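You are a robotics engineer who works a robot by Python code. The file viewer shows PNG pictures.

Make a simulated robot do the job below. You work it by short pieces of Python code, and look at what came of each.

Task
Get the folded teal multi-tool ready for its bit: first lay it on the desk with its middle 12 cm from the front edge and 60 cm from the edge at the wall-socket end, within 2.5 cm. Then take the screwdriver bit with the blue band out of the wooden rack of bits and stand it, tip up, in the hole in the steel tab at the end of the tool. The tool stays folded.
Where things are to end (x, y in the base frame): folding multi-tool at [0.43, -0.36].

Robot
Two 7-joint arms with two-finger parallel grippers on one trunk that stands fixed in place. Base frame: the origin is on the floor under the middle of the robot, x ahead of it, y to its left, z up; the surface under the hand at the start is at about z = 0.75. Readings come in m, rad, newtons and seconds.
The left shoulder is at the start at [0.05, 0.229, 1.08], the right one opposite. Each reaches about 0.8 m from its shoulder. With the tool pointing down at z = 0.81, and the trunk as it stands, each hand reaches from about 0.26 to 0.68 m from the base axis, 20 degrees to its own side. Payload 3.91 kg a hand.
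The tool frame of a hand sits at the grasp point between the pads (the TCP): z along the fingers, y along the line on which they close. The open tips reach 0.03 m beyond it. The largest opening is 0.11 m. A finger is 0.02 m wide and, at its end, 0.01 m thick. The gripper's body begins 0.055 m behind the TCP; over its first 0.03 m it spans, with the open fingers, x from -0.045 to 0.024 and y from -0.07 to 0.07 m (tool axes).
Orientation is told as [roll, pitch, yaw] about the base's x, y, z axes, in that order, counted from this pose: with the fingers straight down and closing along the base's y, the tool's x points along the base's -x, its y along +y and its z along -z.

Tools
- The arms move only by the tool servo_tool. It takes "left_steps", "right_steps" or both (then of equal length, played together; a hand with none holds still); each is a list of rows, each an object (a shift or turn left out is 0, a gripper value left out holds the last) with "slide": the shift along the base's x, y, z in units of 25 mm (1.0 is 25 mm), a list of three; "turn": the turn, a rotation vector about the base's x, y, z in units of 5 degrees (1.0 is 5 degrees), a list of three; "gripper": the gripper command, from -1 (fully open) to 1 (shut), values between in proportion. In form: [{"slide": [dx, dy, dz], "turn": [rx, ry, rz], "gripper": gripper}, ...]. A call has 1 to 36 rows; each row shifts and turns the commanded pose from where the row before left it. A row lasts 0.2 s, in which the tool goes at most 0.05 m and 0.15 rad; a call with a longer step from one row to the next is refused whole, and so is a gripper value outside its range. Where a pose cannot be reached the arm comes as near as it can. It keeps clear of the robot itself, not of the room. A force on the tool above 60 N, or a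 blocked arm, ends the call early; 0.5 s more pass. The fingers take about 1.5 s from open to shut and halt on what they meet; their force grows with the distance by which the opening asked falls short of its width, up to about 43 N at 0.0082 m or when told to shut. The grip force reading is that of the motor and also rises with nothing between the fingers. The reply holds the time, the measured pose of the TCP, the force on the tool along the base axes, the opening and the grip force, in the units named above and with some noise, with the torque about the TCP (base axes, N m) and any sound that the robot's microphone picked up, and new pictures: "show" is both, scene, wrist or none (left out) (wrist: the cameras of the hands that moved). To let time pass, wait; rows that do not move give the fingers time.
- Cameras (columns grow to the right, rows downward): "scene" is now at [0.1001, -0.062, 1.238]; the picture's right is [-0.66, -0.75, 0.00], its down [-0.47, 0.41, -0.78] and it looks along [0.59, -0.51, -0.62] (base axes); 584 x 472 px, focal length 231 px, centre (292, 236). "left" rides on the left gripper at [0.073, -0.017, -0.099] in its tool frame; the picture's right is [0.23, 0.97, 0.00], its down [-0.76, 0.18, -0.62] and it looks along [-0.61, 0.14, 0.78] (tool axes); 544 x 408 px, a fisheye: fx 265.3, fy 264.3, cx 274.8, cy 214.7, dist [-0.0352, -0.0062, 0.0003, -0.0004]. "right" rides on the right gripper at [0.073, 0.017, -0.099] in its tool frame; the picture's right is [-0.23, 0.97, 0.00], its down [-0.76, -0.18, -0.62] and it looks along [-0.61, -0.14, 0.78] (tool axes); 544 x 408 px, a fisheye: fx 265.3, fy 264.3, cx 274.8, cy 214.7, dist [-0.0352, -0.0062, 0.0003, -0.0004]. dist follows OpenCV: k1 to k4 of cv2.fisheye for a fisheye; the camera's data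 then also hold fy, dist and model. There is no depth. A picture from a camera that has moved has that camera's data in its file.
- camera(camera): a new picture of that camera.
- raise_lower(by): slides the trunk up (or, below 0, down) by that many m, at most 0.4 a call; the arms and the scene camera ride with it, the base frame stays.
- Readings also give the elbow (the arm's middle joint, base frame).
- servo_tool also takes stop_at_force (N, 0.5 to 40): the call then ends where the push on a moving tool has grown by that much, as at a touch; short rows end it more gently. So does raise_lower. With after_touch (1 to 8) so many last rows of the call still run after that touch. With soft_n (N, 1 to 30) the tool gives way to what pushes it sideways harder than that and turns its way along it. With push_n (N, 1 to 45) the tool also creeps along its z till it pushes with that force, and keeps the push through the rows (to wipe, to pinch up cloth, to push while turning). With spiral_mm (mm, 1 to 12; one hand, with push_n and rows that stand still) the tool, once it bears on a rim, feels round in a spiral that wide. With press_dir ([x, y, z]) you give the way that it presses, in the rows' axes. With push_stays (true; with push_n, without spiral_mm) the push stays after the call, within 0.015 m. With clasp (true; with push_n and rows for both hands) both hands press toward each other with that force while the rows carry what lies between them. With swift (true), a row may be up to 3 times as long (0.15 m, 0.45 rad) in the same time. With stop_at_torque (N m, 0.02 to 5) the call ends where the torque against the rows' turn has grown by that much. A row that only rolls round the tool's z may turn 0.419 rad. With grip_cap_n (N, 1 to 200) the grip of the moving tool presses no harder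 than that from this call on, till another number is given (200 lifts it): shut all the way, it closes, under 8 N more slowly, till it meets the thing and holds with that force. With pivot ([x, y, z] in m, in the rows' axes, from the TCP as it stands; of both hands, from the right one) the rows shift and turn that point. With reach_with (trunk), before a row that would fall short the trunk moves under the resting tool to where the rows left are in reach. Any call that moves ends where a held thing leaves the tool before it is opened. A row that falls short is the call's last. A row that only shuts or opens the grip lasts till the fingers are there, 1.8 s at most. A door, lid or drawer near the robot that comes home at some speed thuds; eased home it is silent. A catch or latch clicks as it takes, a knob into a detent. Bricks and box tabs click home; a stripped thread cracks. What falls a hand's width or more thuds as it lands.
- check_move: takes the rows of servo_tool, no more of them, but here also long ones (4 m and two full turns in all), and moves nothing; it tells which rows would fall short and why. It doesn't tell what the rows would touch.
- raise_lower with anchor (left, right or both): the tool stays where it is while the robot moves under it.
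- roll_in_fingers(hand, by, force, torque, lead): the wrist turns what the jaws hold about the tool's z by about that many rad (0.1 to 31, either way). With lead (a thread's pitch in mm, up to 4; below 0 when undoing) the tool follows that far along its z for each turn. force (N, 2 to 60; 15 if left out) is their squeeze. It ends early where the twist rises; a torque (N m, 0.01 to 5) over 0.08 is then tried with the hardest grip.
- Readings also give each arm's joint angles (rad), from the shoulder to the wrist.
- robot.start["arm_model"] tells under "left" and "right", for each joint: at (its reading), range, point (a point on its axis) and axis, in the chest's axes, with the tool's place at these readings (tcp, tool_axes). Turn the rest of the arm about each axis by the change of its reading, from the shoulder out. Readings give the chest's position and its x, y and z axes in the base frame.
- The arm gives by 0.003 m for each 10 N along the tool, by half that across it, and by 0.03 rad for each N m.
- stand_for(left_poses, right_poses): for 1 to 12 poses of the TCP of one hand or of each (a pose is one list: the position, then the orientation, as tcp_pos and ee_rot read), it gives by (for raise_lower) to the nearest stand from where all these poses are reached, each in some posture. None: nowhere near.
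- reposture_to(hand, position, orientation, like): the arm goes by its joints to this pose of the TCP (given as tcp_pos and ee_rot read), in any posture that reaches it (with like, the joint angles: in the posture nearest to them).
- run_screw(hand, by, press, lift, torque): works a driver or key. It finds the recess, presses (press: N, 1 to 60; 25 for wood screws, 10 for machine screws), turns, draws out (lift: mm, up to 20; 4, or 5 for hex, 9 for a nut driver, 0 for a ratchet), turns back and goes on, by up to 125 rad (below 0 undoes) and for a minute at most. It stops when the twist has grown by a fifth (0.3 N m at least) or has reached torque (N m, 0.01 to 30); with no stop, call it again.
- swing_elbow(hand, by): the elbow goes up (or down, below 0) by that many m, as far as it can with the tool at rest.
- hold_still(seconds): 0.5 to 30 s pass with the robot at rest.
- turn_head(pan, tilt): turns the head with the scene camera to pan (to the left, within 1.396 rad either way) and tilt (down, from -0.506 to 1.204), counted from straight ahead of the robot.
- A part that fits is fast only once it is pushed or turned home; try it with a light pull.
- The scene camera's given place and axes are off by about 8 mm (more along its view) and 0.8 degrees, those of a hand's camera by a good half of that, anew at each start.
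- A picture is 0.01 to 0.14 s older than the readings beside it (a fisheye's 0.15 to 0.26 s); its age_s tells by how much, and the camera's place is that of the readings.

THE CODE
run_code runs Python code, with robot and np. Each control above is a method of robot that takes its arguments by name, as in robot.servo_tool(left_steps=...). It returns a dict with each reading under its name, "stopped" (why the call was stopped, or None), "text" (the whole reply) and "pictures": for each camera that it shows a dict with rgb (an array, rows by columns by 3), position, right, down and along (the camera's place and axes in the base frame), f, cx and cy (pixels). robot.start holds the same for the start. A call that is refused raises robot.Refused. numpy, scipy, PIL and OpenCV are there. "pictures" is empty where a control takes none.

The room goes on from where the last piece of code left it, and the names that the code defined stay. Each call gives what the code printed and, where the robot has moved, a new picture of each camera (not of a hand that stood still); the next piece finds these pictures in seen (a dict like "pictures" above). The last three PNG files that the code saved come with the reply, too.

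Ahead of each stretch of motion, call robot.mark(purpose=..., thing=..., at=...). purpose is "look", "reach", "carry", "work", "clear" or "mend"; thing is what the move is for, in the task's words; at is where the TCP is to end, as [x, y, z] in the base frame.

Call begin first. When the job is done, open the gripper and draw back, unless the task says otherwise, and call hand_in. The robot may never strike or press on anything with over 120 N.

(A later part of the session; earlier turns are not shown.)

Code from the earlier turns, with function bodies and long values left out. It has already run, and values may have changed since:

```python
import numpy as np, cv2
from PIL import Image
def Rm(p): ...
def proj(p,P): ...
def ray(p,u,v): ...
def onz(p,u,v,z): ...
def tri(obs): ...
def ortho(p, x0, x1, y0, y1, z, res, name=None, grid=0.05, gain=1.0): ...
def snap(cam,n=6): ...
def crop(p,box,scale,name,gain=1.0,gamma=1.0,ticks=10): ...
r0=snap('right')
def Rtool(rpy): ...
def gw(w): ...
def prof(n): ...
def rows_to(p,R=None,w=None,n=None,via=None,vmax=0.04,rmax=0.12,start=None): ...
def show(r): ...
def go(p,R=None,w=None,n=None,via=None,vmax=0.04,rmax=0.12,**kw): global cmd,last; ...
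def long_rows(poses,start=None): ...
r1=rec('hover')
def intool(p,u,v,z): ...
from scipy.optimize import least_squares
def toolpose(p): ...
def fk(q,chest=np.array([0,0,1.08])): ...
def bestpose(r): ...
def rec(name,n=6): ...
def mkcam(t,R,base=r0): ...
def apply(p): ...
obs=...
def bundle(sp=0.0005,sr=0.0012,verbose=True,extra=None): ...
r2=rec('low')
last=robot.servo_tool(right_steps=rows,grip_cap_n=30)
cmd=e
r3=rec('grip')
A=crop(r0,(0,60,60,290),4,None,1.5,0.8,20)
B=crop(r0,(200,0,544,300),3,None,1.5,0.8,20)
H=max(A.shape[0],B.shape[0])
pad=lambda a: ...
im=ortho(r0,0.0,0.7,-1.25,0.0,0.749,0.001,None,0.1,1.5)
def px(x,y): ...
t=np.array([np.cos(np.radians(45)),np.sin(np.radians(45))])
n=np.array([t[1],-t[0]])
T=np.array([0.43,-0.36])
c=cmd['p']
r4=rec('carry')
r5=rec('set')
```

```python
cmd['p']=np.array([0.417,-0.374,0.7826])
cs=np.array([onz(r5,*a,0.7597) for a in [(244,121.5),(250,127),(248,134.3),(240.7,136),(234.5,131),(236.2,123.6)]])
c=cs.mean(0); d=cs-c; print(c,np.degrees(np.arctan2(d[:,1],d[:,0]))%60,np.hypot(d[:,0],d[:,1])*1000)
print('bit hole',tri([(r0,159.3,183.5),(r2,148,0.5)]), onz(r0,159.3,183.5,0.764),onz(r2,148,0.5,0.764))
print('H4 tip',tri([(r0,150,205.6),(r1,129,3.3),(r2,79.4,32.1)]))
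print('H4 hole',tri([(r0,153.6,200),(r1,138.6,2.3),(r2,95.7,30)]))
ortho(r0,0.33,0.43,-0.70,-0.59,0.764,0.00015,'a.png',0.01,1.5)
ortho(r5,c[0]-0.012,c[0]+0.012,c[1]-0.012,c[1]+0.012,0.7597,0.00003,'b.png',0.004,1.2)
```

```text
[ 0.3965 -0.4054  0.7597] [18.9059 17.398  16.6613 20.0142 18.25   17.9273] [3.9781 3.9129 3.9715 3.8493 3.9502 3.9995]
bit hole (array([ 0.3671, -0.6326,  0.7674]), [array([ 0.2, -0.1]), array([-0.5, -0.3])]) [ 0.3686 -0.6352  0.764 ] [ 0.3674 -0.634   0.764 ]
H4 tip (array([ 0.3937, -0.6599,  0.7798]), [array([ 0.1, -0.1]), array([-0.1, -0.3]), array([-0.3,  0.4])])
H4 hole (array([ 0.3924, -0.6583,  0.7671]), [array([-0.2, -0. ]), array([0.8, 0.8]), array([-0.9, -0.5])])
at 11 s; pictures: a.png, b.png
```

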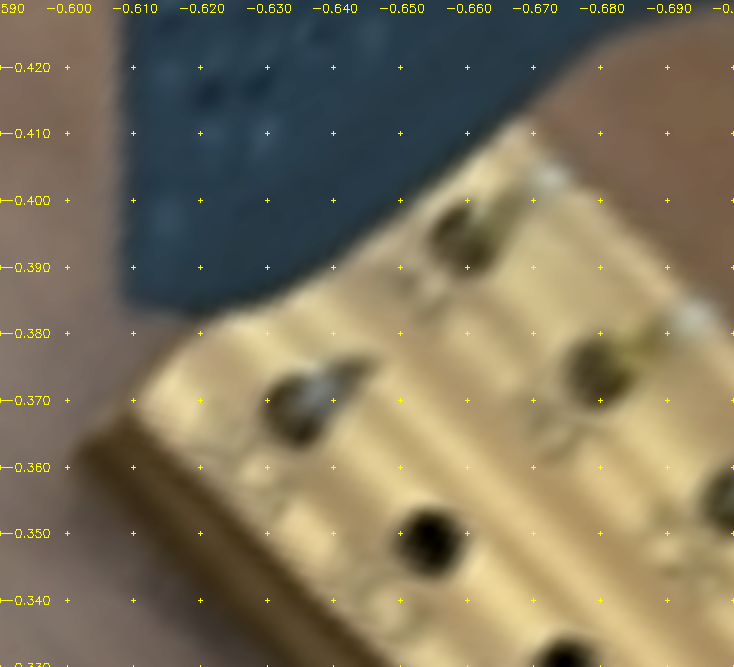

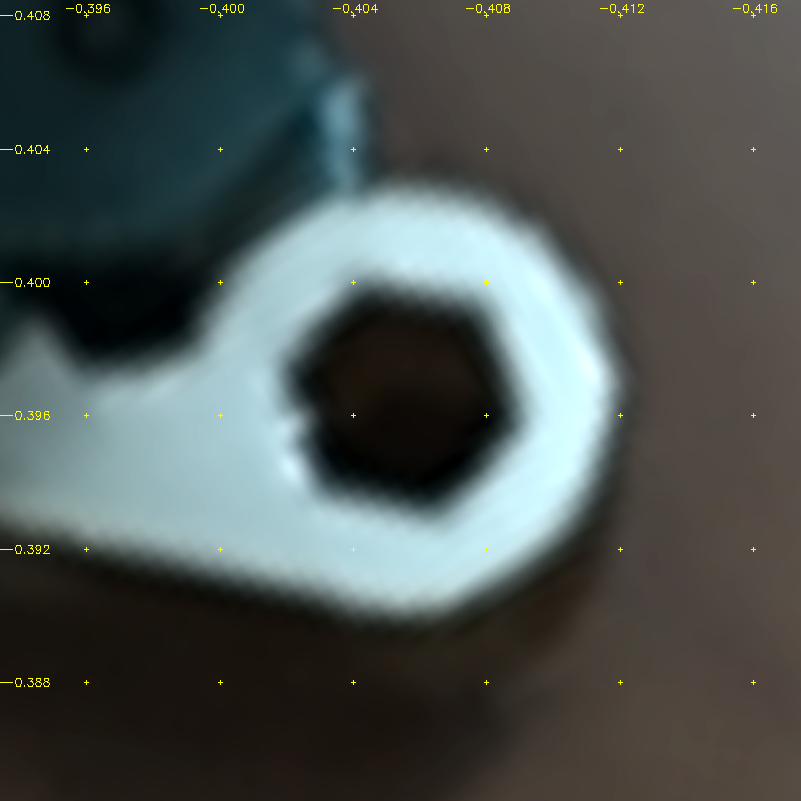

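```python
robot.mark(purpose='clear',thing='folding multi-tool',at=[0.417,-0.374,0.825])
cmd['g']=gw(0.045)
rows,e=rows_to([0.417,-0.374,0.825],None,None,n=4)
last=robot.servo_tool(right_steps=[{'gripper':gw(0.045)}]+rows); cmd=e; show(last)
r6=rec('up')
def tcp_for(pt,yawdeg,z,xoff=0.004):
    R=Rtool([0,0,np.radians(yawdeg)]); q=np.array([pt[0],pt[1],z])-R@[xoff,0,0]; return q,R
q,R=tcp_for([0.3675,-0.634],17,0.835)
robot.mark(purpose='reach',thing='screwdriver bit with the blue band',at=[float(q[0]),float(q[1]),0.797])
go(q,R,0.022,n=11,via=[[0.39,-0.52,0.87]])
r7=rec('bit1')
crop(r6,(220,70,330,230),6,'a.png',1.3,0.8)
print(proj(r7,[0.3675,-0.634,0.766]))
u,v=proj(r7,[0.3675,-0.634,0.77]).astype(int)
crop(r7,(u-30,v-30,u+30,v+30),16,'b.png',1.5,0.8,5)
```

```text
{'time': 12.4, 'right_tcp_pos': [0.4167, -0.3745, 0.8255], 'right_ee_rot': [0.002, -0.001, 0.821], 'right_force': [0.1, 0.3, -0.1], 'right_moment': [0.02, -0.01, 0.04], 'right_gripper_width': 0.0445, 'right_grasp_force': 0.1, 'right_joint angles': [-0.846, 2.142, 0.382, 1.847, 1.833, -0.969, -0.284], 'chest position': [-0.0003, 0.0009, 1.0812], 'stopped': None}
{'time': 14.9, 'right_tcp_pos': [0.3722, -0.6346, 0.8355], 'right_ee_rot': [0.0, -0.006, 0.296], 'right_force': [0.7, 0.1, -0.5], 'right_moment': [-0.02, 0.03, 0.0], 'right_gripper_width': 0.0218, 'right_grasp_force': 0.0, 'right_joint angles': [-0.632, 1.777, 0.199, 1.241, 1.892, -1.213, -0.6], 'chest position': [-0.0001, 0.0009, 1.0812], 'stopped': None}
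[272.4209 146.8485]
at 15 s; pictures: scene, right, a.png, b.png
```

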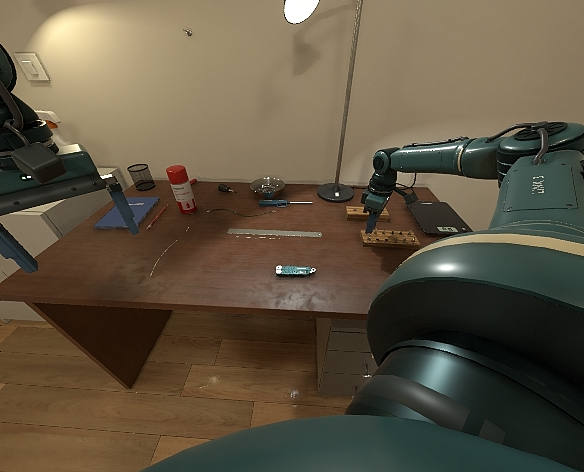

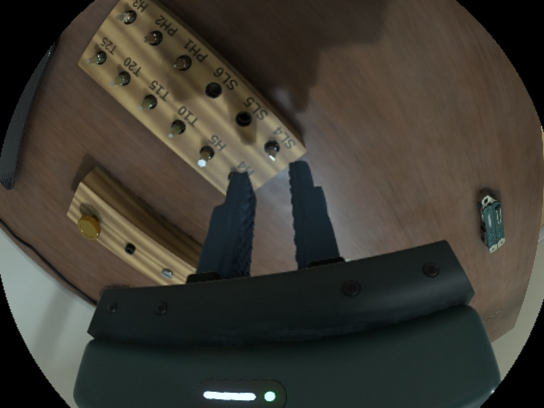

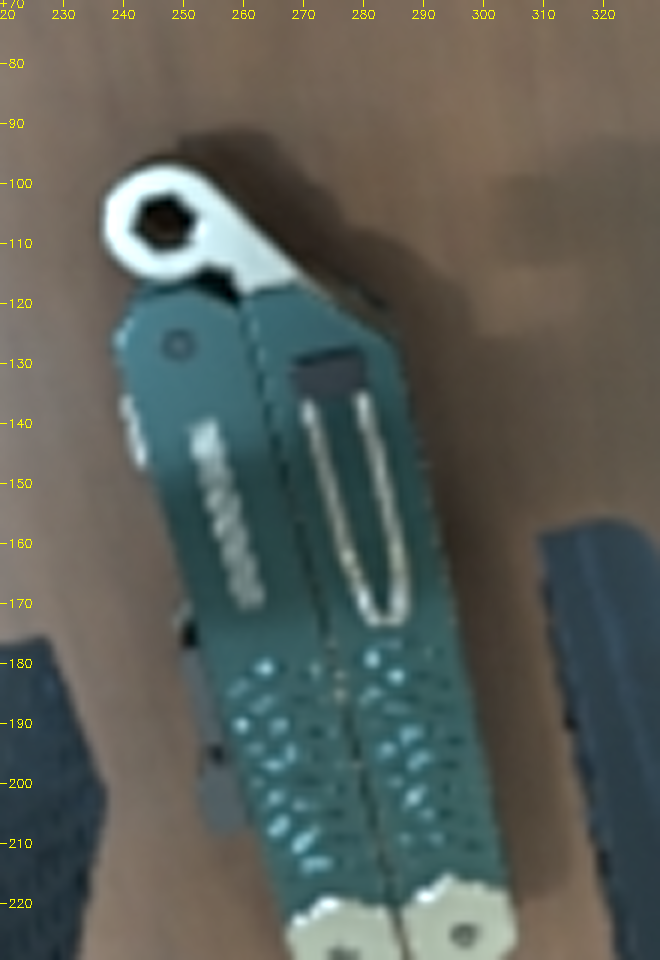

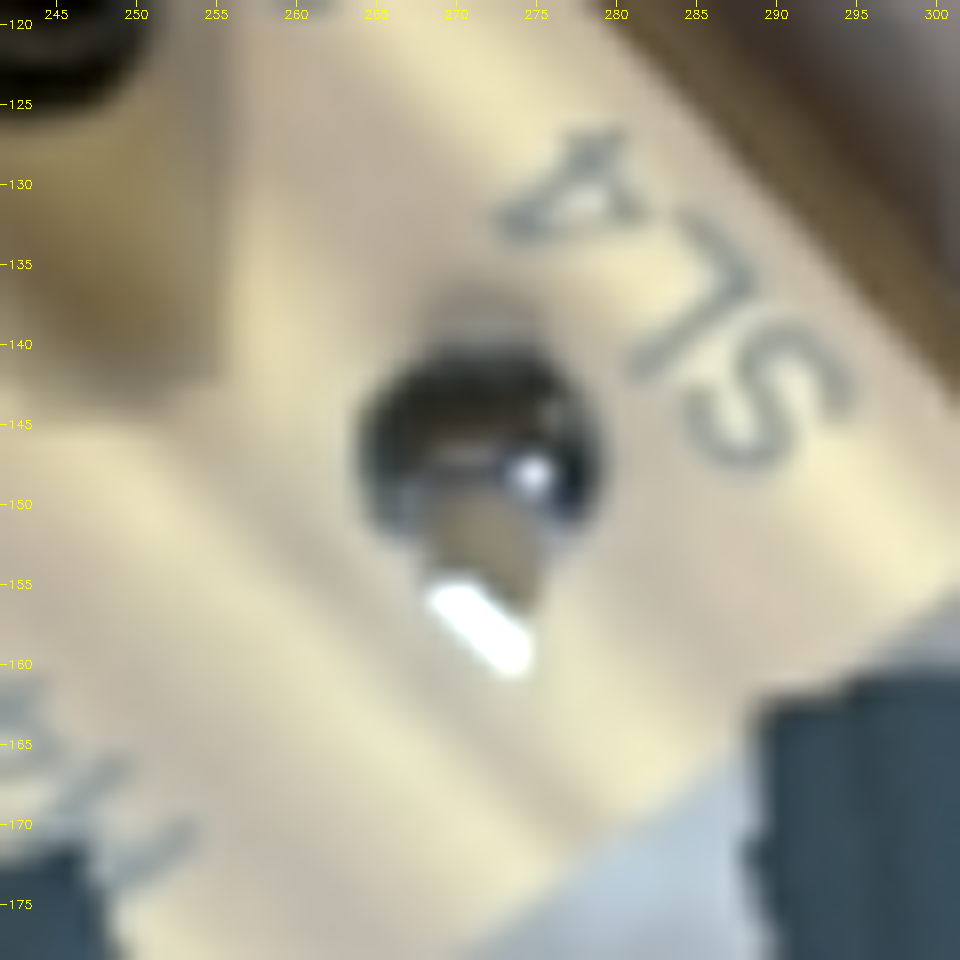

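```python
r7b=snap('right',24); r7['rgbf']=r7b['rgbf']; r7['rgb']=r7b['rgb']
crop(r7,(70,0,320,200),5,'a.png',1.6,0.8,20)
ortho(r7,0.355,0.385,-0.648,-0.618,0.779,0.00004,'b.png',0.005,1.2)
crop(r7,(60,160,210,290),7,'c.png',1.6,0.8,20)
```

```text
at 15 s; pictures: a.png, b.png, c.png
```

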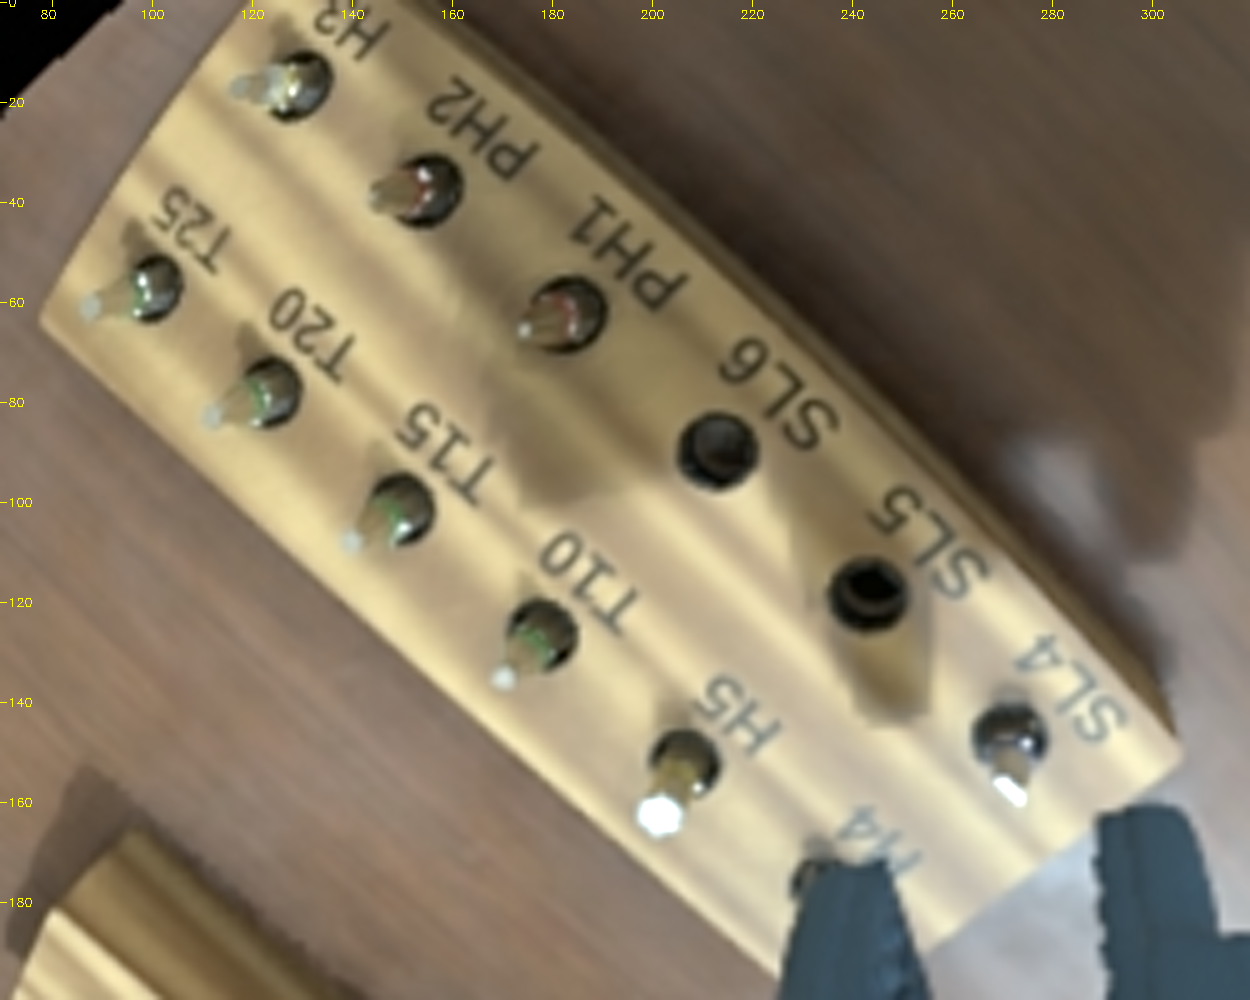

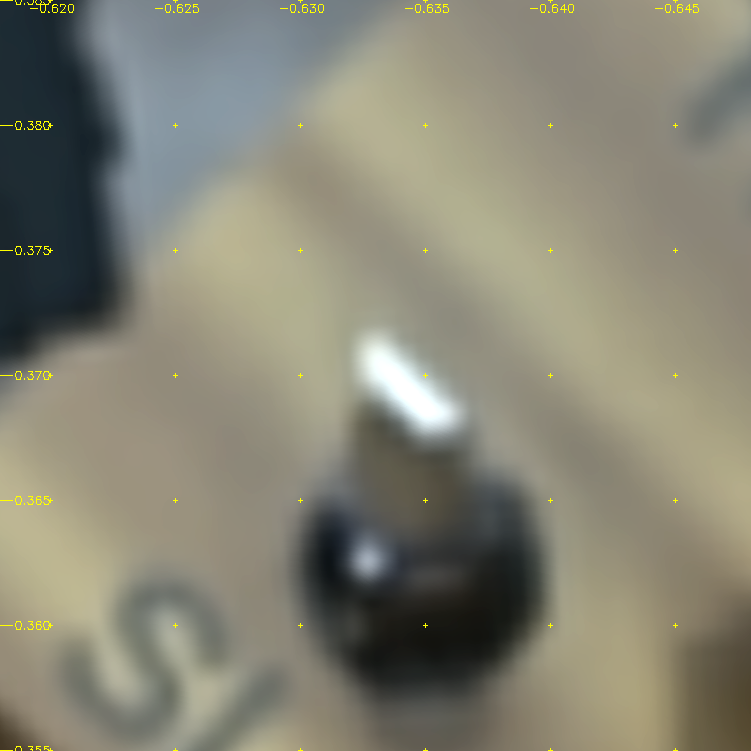

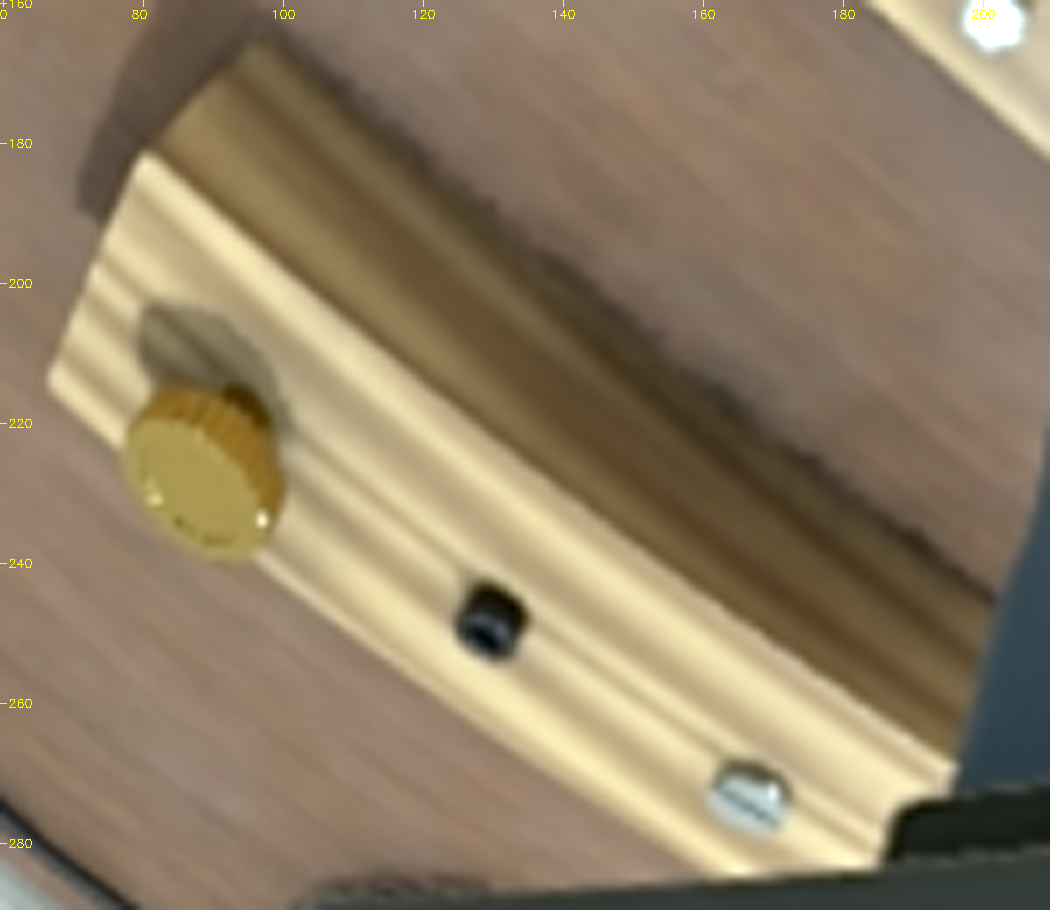

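```python
def patch(p,c,h=0.008,res=0.00004,gain=1.0,gamma=1.0,yawdeg=0):
    n=int(2*h/res); g=(np.arange(n)-n/2+0.5)*res
    V,U=np.meshgrid(-g,-g,indexing='ij')  # V up=+x', U left=+y'
    a=np.radians(yawdeg); X=c[0]+V*np.cos(a)-U*np.sin(a); Y=c[1]+V*np.sin(a)+U*np.cos(a)
    uv=proj(p,np.stack([X,Y,np.full_like(X,c[2])],-1)).astype(np.float32)
    im=cv2.remap(p['rgbf'].astype(np.float32),uv[...,0],uv[...,1],cv2.INTER_LANCZOS4)
    return np.ascontiguousarray((np.clip(im*gain/255,0,1)**gamma*255).astype(np.uint8))
zt=0.7655
L=[patch(r7,onz(r7,271.3,147,zt),gain=2.5,gamma=0.7),patch(r7,onz(r7,243,118.3,zt),gain=4,gamma=0.7),patch(r7,onz(r7,213,89.7,zt),gain=4,gamma=0.7)]
M=[patch(r7,onz(r7,201.5,162.5,0.779),gain=0.9),patch(r7,onz(r7,206.5,152,zt),gain=2.5,gamma=0.7),patch(r7,onz(r7,178,126.5,zt),gain=2.5,gamma=0.7)]
N=[patch(r2,onz(r2,79.4,32.1,0.779),gain=1.5),patch(r2,onz(r2,95.7,30,zt),gain=2.5,gamma=0.7),patch(r2,onz(r2,148,1,zt),gain=2.5,gamma=0.7)]
Image.fromarray(np.vstack([np.hstack(L),np.hstack(M),np.hstack(N)])).save('a.png')
```

```text
at 15 s; pictures: a.png
```

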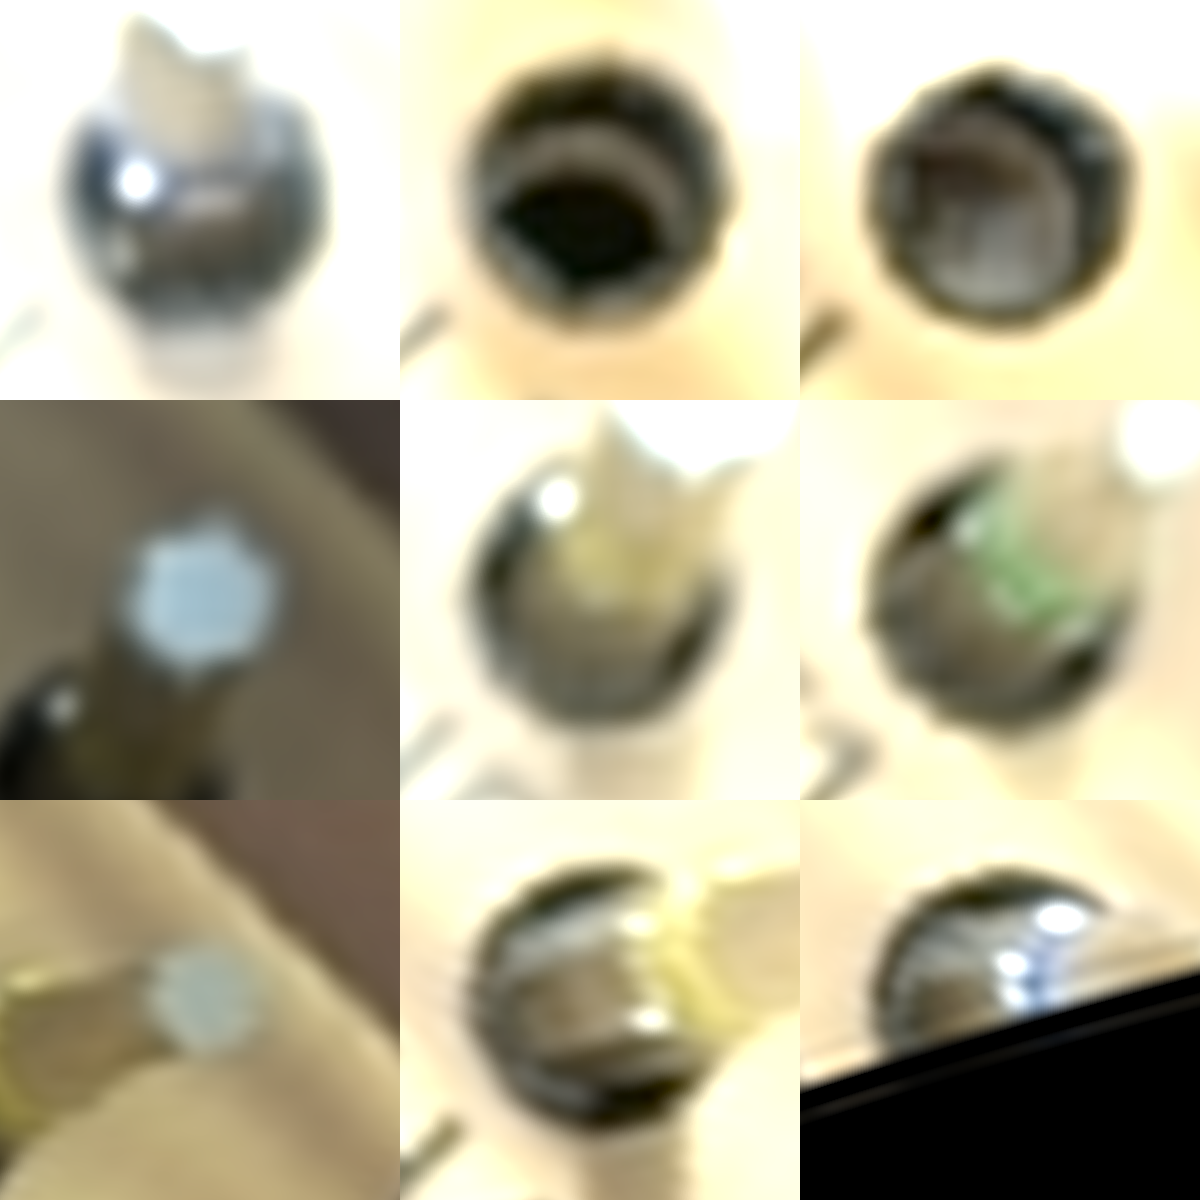

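```python
def blob(p,uv,r=4,sign=1,pw=1.0):
    g=p['rgbf'].mean(2); u,v=uv
    for it in range(5):
        u0,v0=int(round(u)),int(round(v)); R_=int(r)+2
        V,U=np.mgrid[v0-R_:v0+R_+1,u0-R_:u0+R_+1]; a=sign*g[v0-R_:v0+R_+1,u0-R_:u0+R_+1]
        d=np.hypot(U-u,V-v); m=np.clip(r+0.5-d,0,1); bg=np.median(a[(d>r-0.8)&(d<r+0.8)])
        w=np.clip(a-(bg+0.25*(a[m>0].max()-bg)),0,None)**pw*m
        u,v=(w*U).sum()/w.sum(),(w*V).sum()/w.sum()
    return (round(float(u),2),round(float(v),2))
obs['SL5']={'start':blob(r0,(144,175.5),5,-1),'bit1':(243.0,118.4)}
obs['SL6']={'start':blob(r0,(129,168.3),5,-1),'bit1':(213.0,89.8)}
obs['rackFL']['bit1']=(306.2,151.3)
obs['H5tip']={'start':(134.5,198.3),'bit1':blob(r7,(201.5,162.5),7,1)}
obs['H4tip']={'start':(150,205.6),'hover':(129,3.3),'low':(79.4,32.1)}
obs['tab2']={'set':blob(r5,(242.2,129),9,-1),'up':blob(r6,(247,106.5),7.5,-1)}
obs['screw2']={'set':blob(r5,(245.5,155),5,-1),'up':blob(r6,(249.2,127),4.5,-1)}
obs['ruler']['grip']=blob(r3,(176,240),5,-1); obs['ruler']['carry']=blob(r4,(35,163),3,-1); obs['ruler']['set']=blob(r5,(31,165),3,-1)
print(obs)
A=crop(r7,(470,180,520,260),8,None,1.5,0.8); B=crop(r6,(260,200,310,280),8,None,1.2,0.8); C=crop(r5,(262,200,312,280),8,None,1.2,0.8)
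Image.fromarray(np.hstack([A,B,C])).save('a.png')
s=bundle()
```

```text
{'tab': {'start': (219.3, 188.3), 'hover': (259.8, 73.8), 'low': (251.2, 121.7)}, 'piv1': {'start': (281, 211), 'hover': (301.9, 186.3), 'low': (302, 249.3)}, 'piv2': {'start': (275.2, 218.5), 'hover': (283, 189.6), 'low': (280.6, 252.5)}, 'ruler': {'start': (240.2, 233.5), 'hover': (198.3, 170.5), 'grip': (175.9, 239.62), 'carry': (36.77, 164.0), 'set': (32.8, 166.69)}, 'screw': {'hover': (260.4, 91.4), 'low': (252.2, 145.3)}, 'rackBL': {'hover': (125.3, 31.7), 'low': (82.3, 66.6)}, 'rackFL': {'start': (173, 179.6), 'low': (184, 15.5), 'bit1': (306.2, 151.3)}, 'SL5': {'start': (144.15, 175.62), 'bit1': (243.0, 118.4)}, 'SL6': {'start': (129.03, 168.38), 'bit1': (213.0, 89.8)}, 'H5tip': {'start': (134.5, 198.3), 'bit1': (201.58, 162.68)}, 'H4tip': {'start': (150, 205.6), 'hover': (129, 3.3), 'low': (79.4, 32.1)}, 'tab2': {'set': (242.13, 128.87), 'up': (246.97, 106.67)}, 'screw2': {'set': (245.44, 155.59), 'up': (249.42, 126.91)}}
cost 17.23855815988575 mount [ 0.0025  0.002  -0.0002 -0.0019  0.0069 -0.007   0.0098  0.03    0.001 ] sd [0.0006 0.0005 0.0011 0.0026 0.0024 0.0022 0.0002 0.0007 0.0003]
('f', 0.11, 1, -1, array([-0. , -0.7]))
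bit1 [-0.0003  0.0006 -0.0002  0.0002  0.0001  0.0002]
carry [ 0.0001 -0.0001  0.0002 -0.0003 -0.0002  0.0001]
grip [-0.0002 -0.0001 -0.0003  0.      0.0002 -0.0001]
hover [ 0.0004 -0.      0.0001 -0.0001 -0.0002 -0.0005]
low [ 0.0004 -0.0004  0.0003 -0.0002 -0.      0.0011]
set [ 0.     -0.0004 -0.0002  0.0002  0.0001 -0.    ]
start [-0.0002 -0.0001  0.     -0.0001  0.0001 -0.0004]
up [-0.0002  0.0004 -0.      0.0002  0.0001 -0.0001]
tab [ 0.4032 -0.5476  0.76  ] [0.0007 0.0004 0.0017]
piv1 [ 0.463  -0.4668  0.7628] [0.0008 0.0007 0.0015]
piv2 [ 0.4743 -0.4784  0.7634] [0.0009 0.0007 0.0015]
ruler [ 0.5067 -0.548   0.7489] [0.0009 0.0006 0.0015]
screw [ 0.4136 -0.5401  0.764 ] [0.0009 0.0005 0.0024]
rackBL [ 0.4183 -0.6599  0.764 ] [0.0011 0.0015 0.0025]
rackFL [ 0.3684 -0.6096  0.7653] [0.0007 0.0005 0.0016]
SL5 [ 0.3475 -0.6541  0.7655] [0.001  0.0006 0.0022]
SL6 [ 0.3276 -0.674   0.7664] [0.0009 0.0008 0.0024]
H5tip [ 0.3727 -0.6791  0.7833] [0.0013 0.0009 0.0025]
H4tip [ 0.394  -0.6608  0.7797] [0.0009 0.0012 0.002 ]
tab2 [ 0.3965 -0.406   0.7593] [0.0026 0.0008 0.0079]
screw2 [ 0.4061 -0.3977  0.7638] [0.0025 0.001  0.006 ]
at 15 s; pictures: a.png
```

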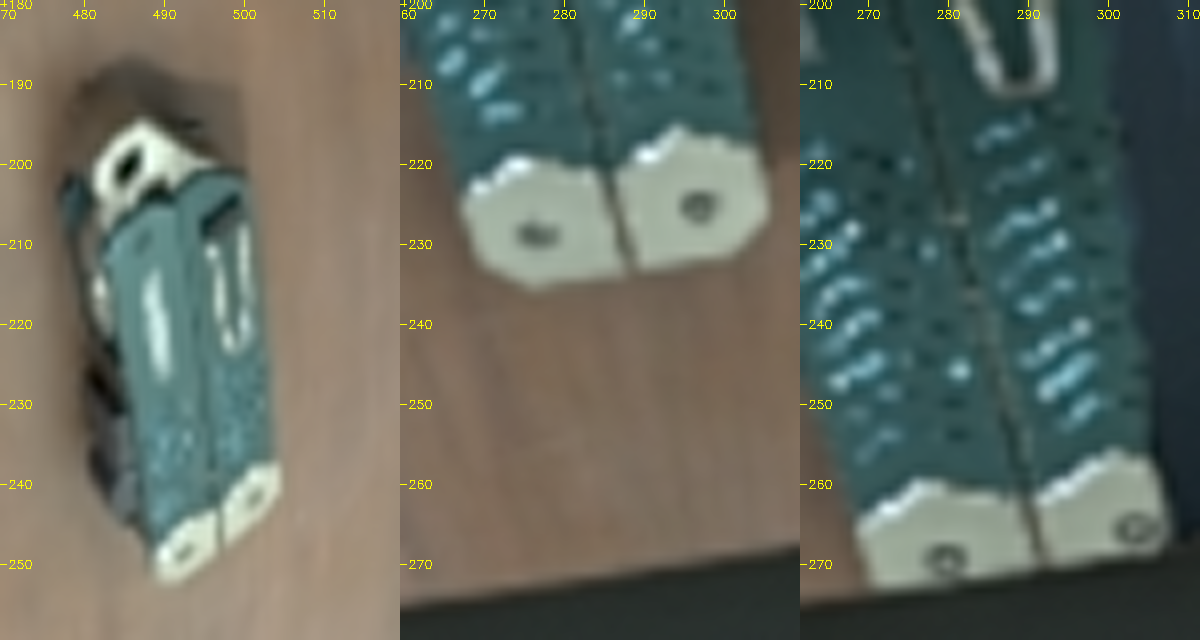

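```python
obs['tab2']['bit1']=blob(r7,(485.3,200.3),3,-1); obs['screw2']['bit1']=(487.3,209.6)
obs['piv1b']={'set':(303.5,265.7),'up':(296.9,225.3),'bit1':(501.3,241.6)}
obs['piv2b']={'set':(279.7,269.4),'up':(276.6,228.9),'bit1':(492.4,248.4)}
obs['SL4']={'bit1':(271.3,147.0),'low':(148,1.0)}
s=bundle()
for z in (0.765,0.766,0.767): print(z,onz(r7,271.3,147,z))
tip=blob(r7,(271.5,157.8),5,1); print(tip,[onz(r7,*tip,z) for z in (0.779,0.781,0.783)])
```

```text
cost 21.837155105461513 mount [ 0.0025  0.0019 -0.     -0.003   0.006  -0.0059  0.0098  0.03    0.001 ] sd [0.0006 0.0005 0.0011 0.0024 0.0023 0.002  0.0002 0.0007 0.0003]
('f', 0.11, -1, -1, array([0.2, 0.7]))
('f', 0.11, 1, -1, array([-0. , -0.9]))
bit1 [-0.0002  0.0006 -0.      0.0008 -0.0001 -0.001 ]
carry [ 0.0002 -0.0001  0.0003 -0.0003 -0.0002  0.0002]
grip [-0.0003 -0.0001 -0.0003  0.      0.0002 -0.0001]
hover [ 0.0004 -0.0001  0.0001 -0.0001 -0.0002 -0.0005]
low [ 0.0005 -0.0005  0.0003 -0.0002 -0.      0.0012]
set [-0.0001 -0.0002 -0.      0.0001 -0.      0.0002]
start [-0.0001 -0.0001 -0.     -0.0002  0.0001 -0.0003]
up [-0.0004  0.0005 -0.0004 -0.      0.0003  0.0003]
tab [ 0.4033 -0.5475  0.76  ] [0.0007 0.0004 0.0017]
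piv1 [ 0.4632 -0.4669  0.7628] [0.0008 0.0006 0.0015]
piv2 [ 0.4745 -0.4785  0.7635] [0.0009 0.0006 0.0015]
ruler [ 0.5068 -0.5481  0.7485] [0.0009 0.0005 0.0014]
screw [ 0.4137 -0.5401  0.7642] [0.0009 0.0005 0.0023]
rackBL [ 0.4182 -0.6596  0.7641] [0.001  0.0015 0.0025]
rackFL [ 0.3685 -0.6094  0.7654] [0.0007 0.0004 0.0015]
SL5 [ 0.3477 -0.654   0.7653] [0.0009 0.0006 0.0022]
SL6 [ 0.3277 -0.6738  0.7661] [0.0009 0.0008 0.0023]
H5tip [ 0.3729 -0.6791  0.783 ] [0.0013 0.0009 0.0024]
H4tip [ 0.394  -0.6605  0.7797] [0.0008 0.0012 0.002 ]
tab2 [ 0.3957 -0.406   0.7612] [0.0007 0.0005 0.0015]
screw2 [ 0.4059 -0.3976  0.7638] [0.0007 0.0005 0.0016]
piv1b [ 0.4538 -0.3242  0.7645] [0.0012 0.0012 0.0019]
piv2b [ 0.4664 -0.3351  0.7639] [0.0013 0.001  0.0018]
SL4 [ 0.368  -0.634   0.7646] [0.0007 0.0005 0.0016]
0.765 [ 0.3678 -0.634   0.765 ]
0.766 [ 0.3674 -0.6341  0.766 ]
0.767 [ 0.3669 -0.6341  0.767 ]
(271.79, 157.72) [array([ 0.3693, -0.6335,  0.779 ]), array([ 0.3683, -0.6336,  0.781 ]), array([ 0.3673, -0.6336,  0.783 ])]
at 15 s; pictures: none, as the robot has not moved
```

```python
q,R=tcp_for([0.3678,-0.634],-15,0.804,0.003)
robot.mark(purpose='reach',thing='screwdriver bit with the blue band',at=[float(q[0]),float(q[1]),0.796])
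go(q,R,0.018,n=7)
r8=rec('bit2',16)
u,v=proj(r8,[0.3678,-0.634,0.77]).astype(int); print(u,v,proj(r8,[0.3678,-0.634,0.765]),r8['tcp'])
crop(r8,(u-35,v-30,u+35,v+35),15,'a.png',2.0,0.7,5)
```

```text
{'time': 16.8, 'right_tcp_pos': [0.3703, -0.6363, 0.8051], 'right_ee_rot': [0.002, 0.0, -0.263], 'right_force': [-0.3, -0.3, 0.3], 'right_moment': [-0.01, 0.0, 0.02], 'right_gripper_width': 0.0178, 'right_grasp_force': 0.2, 'right_joint angles': [-0.791, 1.826, 0.204, 1.204, 1.997, -1.096, -0.079], 'chest position': [-0.0002, 0.0009, 1.0812], 'stopped': None}
272 172 [272.2075 168.7669] [ 0.3706 -0.636   0.8045]
at 17 s; pictures: scene, right, a.png
```

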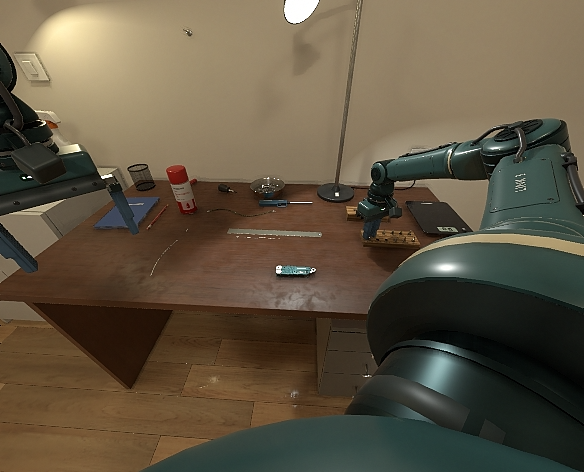

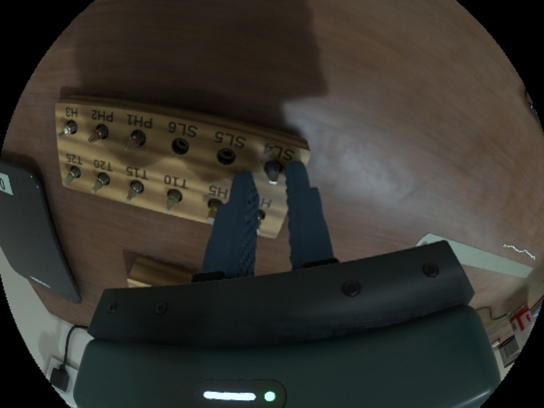

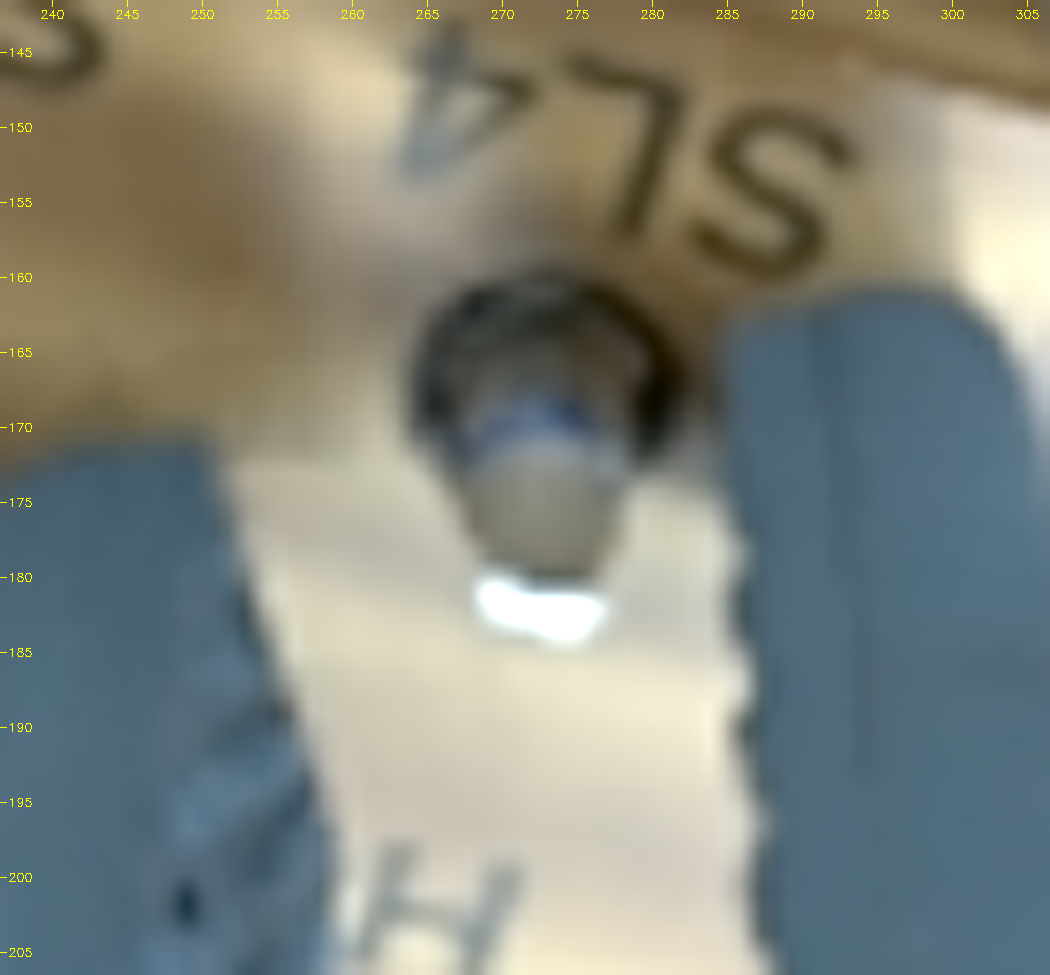

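```python
r8b=snap('right',48); r8['rgbf']=r8b['rgbf']; r8['rgb']=r8b['rgb']
obs['SL4']['bit2']=(272.8,167.6)
zt=0.765
c4=onz(r8,272.8,167.6,zt); print(c4,r8['position'],np.degrees(np.arctan2(*(r8['position']-c4)[[1,0]])))
L=[patch(r8,c4,gain=4,gamma=1.0),patch(r8,onz(r8,226,156,zt),gain=6,gamma=0.8),patch(r8,onz(r8,180.5,146,zt),gain=6,gamma=0.8)]
M=[patch(r8,onz(r8,138,138,zt),gain=4),patch(r8,onz(r8,174,196,zt),gain=4),patch(r8,onz(r8,136,187,zt),gain=4)]
N=[patch(r8,onz(r8,101,131,zt),gain=4),patch(r8,onz(r8,215,207,zt),gain=4),patch(r7,onz(r7,271.3,147,zt),gain=3)]
Image.fromarray(np.vstack([np.hstack(L),np.hstack(M),np.hstack(N)])).save('a.png')
crop(r8,(50,110,250,230),6,'b.png',2.2,0.8,20)
```

```text
[ 0.3673 -0.6333  0.765 ] [ 0.3026 -0.5981  0.9036] 151.44532965258512
at 17 s; pictures: a.png, b.png
```

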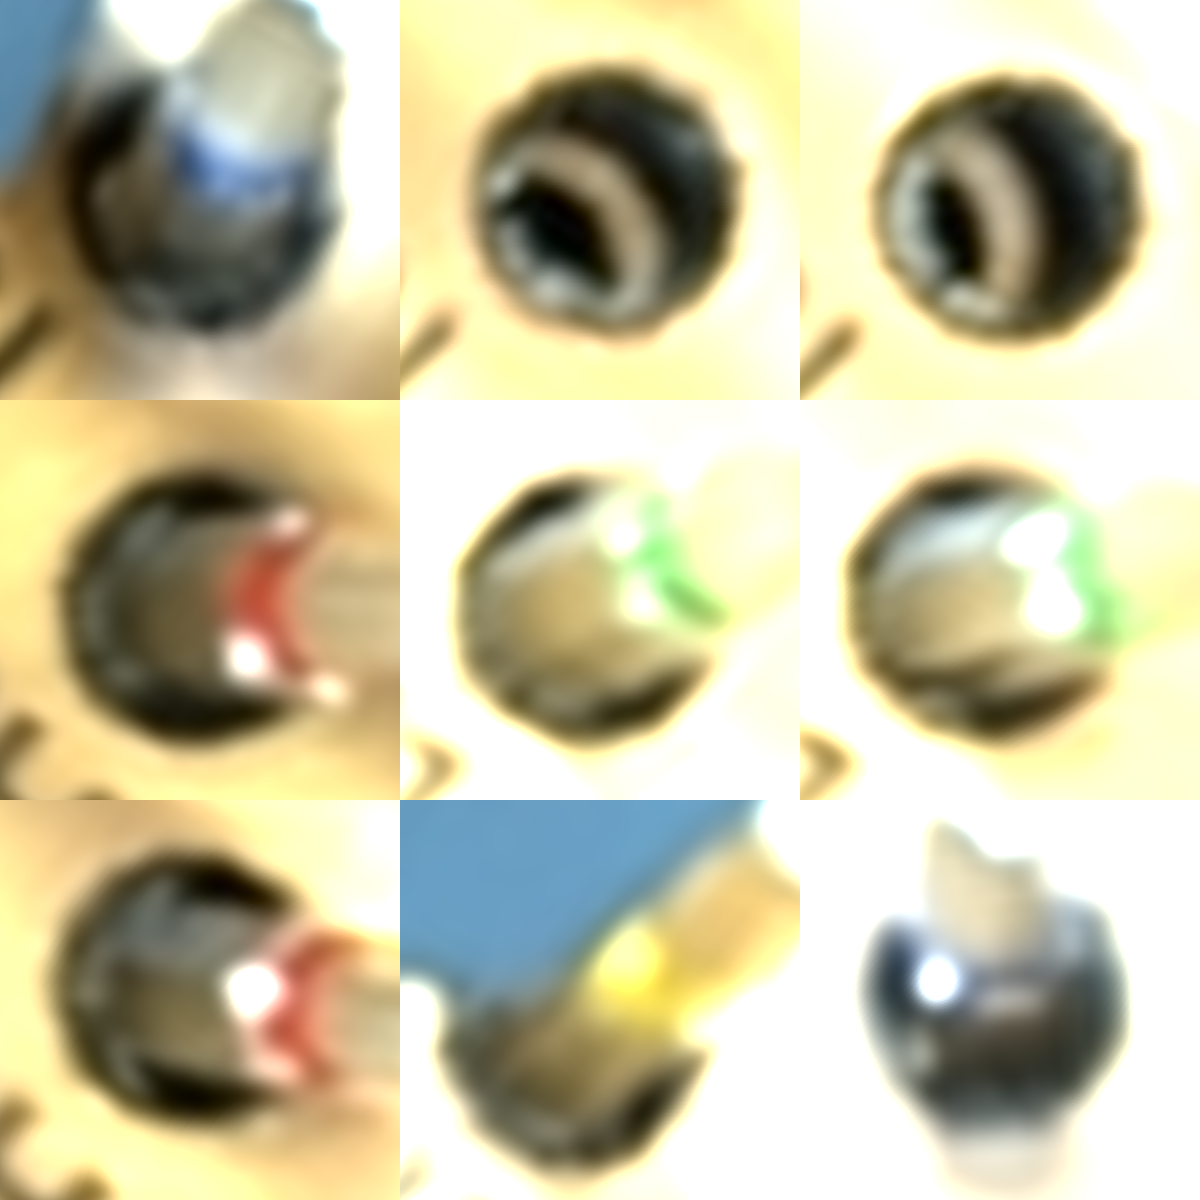

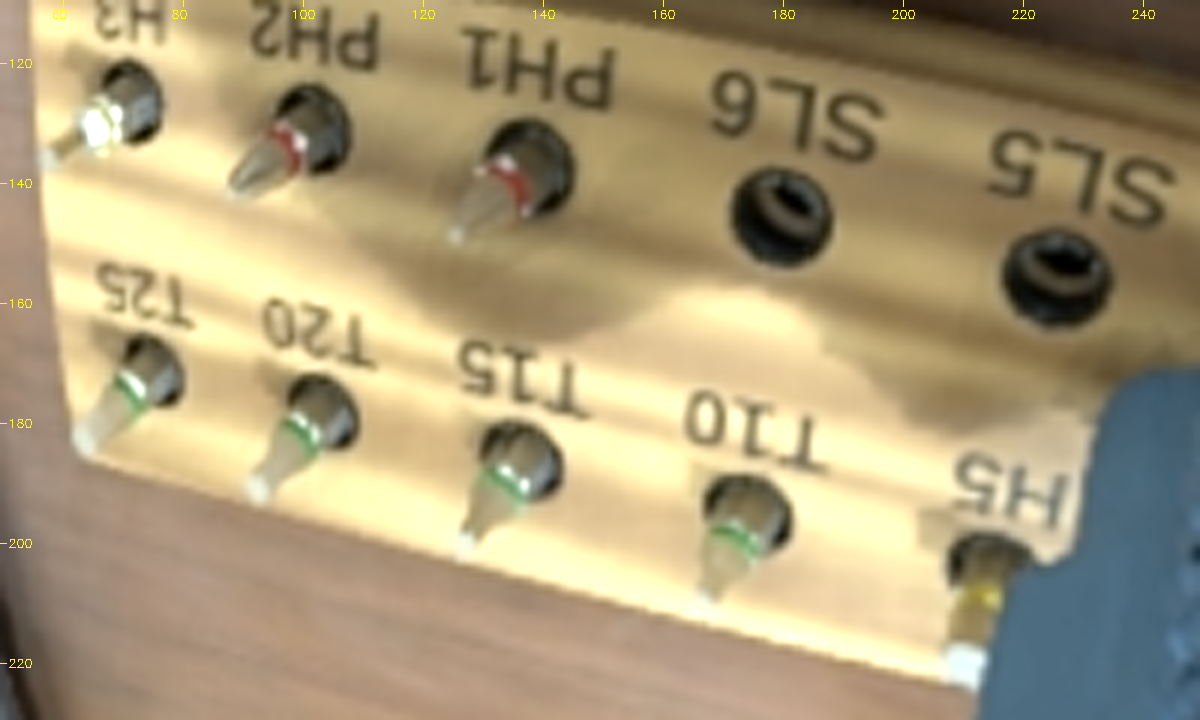

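```python
def ringfit(p,c,z=0.765,r=0.0052):
    # fit the dark ring's outer edge on the side facing the camera
    g=p['rgbf'].mean(2).astype(np.float32); c=np.array(c[:2],float)
    for it in range(4):
        az=np.arctan2(*(p['position'][:2]-c)[[1,0]]); an=az+np.radians(np.linspace(-115,115,47)); rr=np.linspace(0.0040,0.0068,57)
        X=c[0]+rr[None]*np.cos(an)[:,None]; Y=c[1]+rr[None]*np.sin(an)[:,None]
        uv=proj(p,np.stack([X,Y,np.full_like(X,z)],-1)).astype(np.float32)
        I=cv2.remap(g,uv[...,0],uv[...,1],cv2.INTER_CUBIC); D=cv2.GaussianBlur(np.gradient(I,axis=1),(9,1),2)
        e=rr[D.argmax(1)]; A=np.stack([np.cos(an),np.sin(an),np.ones_like(an)],1)
        so=least_squares(lambda x:(A@x-e)*1000,[0,0,r],loss='soft_l1',f_scale=0.1).x; c=c+so[:2]
    return np.r_[c,z],so[2]
def billboard(p,c,w=0.007,z0=-0.012,z1=0.019,res=0.00007,gain=3,gamma=0.8):
    az=np.arctan2(*(p['position'][:2]-c[:2])[[1,0]]); e=np.array([-np.sin(az),np.cos(az),0])
    s_=np.arange(-w,w,res); h=np.arange(z1,z0,-res); Sg,Hg=np.meshgrid(s_,h)
    uv=proj(p,c+Sg[...,None]*e+Hg[...,None]*np.array([0,0,1.])).astype(np.float32)
    im=cv2.remap(p['rgbf'].astype(np.float32),uv[...,0],uv[...,1],cv2.INTER_LANCZOS4)
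    im=np.ascontiguousarray((np.clip(im*gain/255,0,1)**gamma*255).astype(np.uint8))
    for a0,col,rows_ in ((15,(0,255,0),(im.shape[0]-25,im.shape[0])),(45,(255,0,255),(im.shape[0]-50,im.shape[0]-25))):
        for k in range(6):
            d=np.radians(a0+60*k)-az
            if np.cos(d)>-0.5:
                x=int((0.00367*np.sin(d)+w)/res); cv2.line(im,(x,rows_[0]),(x,rows_[1]),col,1)
    cv2.putText(im,'%d'%np.degrees(az),(3,14),0,0.5,(255,0,0),1)
    return im
tt=np.array([0.7071,0.7071,0]); nn=np.array([0.7071,-0.7071,0]); b0=np.array([0.3675,-0.6337,0.765])
bits={'SL4':b0,'PH1':b0-3*0.0283*tt,'PH2':b0-4*0.0283*tt,'H5':b0-0.0283*tt+0.0355*nn,'T10':b0-2*0.0283*tt+0.0355*nn,'T15':b0-3*0.0283*tt+0.0355*nn}
out=[]
for p in (r8,r7):
    row=[]
    for k,b in bits.items():
        c,r=ringfit(p,b); print(k,c,round(r*1000,2)); row.append(billboard(p,c,gain=3 if p is r8 else 2.2))
    out.append(np.hstack(row))
Image.fromarray(np.vstack(out)).save('a.png')
```

```text
SL4 [ 0.3673 -0.6333  0.765 ] 5.44
PH1 [ 0.3071 -0.694   0.765 ] 5.46
PH2 [ 0.2872 -0.7141  0.765 ] 5.46
H5 [ 0.3722 -0.6795  0.765 ] 4.61
T10 [ 0.3531 -0.6998  0.765 ] 5.45
T15 [ 0.333  -0.7201  0.765 ] 5.53
SL4 [ 0.3678 -0.6339  0.765 ] 5.34
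PH1 [ 0.308 -0.694  0.765] 5.46
PH2 [ 0.2879 -0.7141  0.765 ] 5.5
H5 [ 0.3737 -0.6797  0.765 ] 5.32
T10 [ 0.3537 -0.6997  0.765 ] 5.37
T15 [ 0.3337 -0.7197  0.765 ] 5.4
at 17 s; pictures: a.png
```

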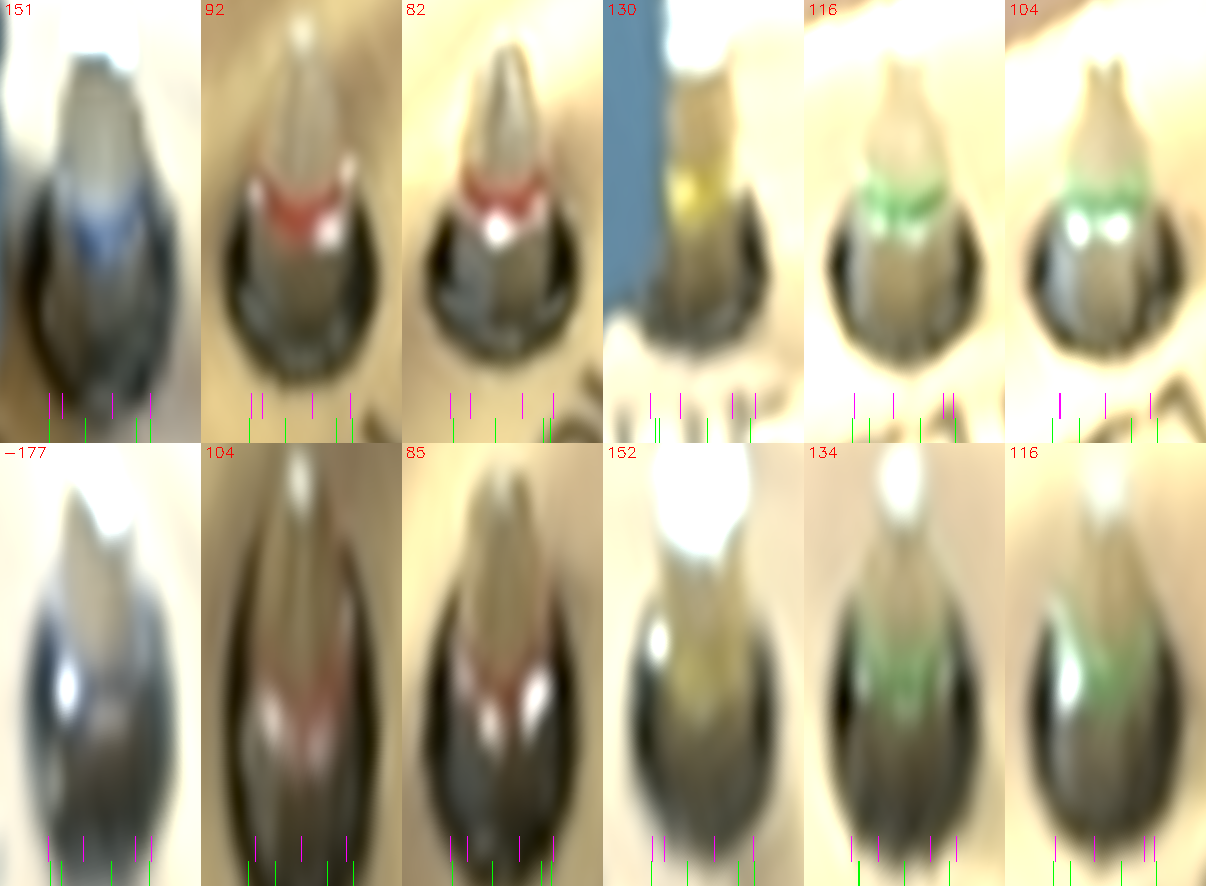

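```python
err=r8['tcp']-cmd['p']; print(err)
q,R=tcp_for([0.3673,-0.6333],15,0.7995,0.003)
q[:2]-=err[:2]*0.7
go(q,R,0.014,n=7)
r9=rec('bit3',24)
c,r=ringfit(r9,b0); print(c,r,'in tool',r9['Rt'].T@(c-r9['tcp']),r9['tcp']-cmd['p'])
u,v=proj(r9,[0.3678,-0.634,0.77]).astype(int)
crop(r9,(u-35,v-30,u+35,v+35),15,'a.png',2.0,0.7,5)
Image.fromarray(billboard(r9,c,res=0.00004)).save('b.png')
```

```text
[-0.0001 -0.0013  0.0005]
{'time': 18.7, 'right_tcp_pos': [0.372, -0.6322, 0.8001], 'right_ee_rot': [0.0, 0.001, 0.259], 'right_force': [0.2, 0.2, -1.1], 'right_moment': [0.03, -0.03, -0.02], 'right_gripper_width': 0.0138, 'right_grasp_force': 0.1, 'right_joint angles': [-0.829, 1.808, 0.264, 1.211, 1.96, -1.107, -0.583], 'chest position': [-0.0002, 0.0009, 1.0812], 'stopped': None}
[ 0.3678 -0.6329  0.765 ] 0.005113248118672338 in tool [0.0038 0.0007 0.0352] [ 0.0014 -0.001   0.0007]
at 19 s; pictures: scene, right, a.png, b.png
```

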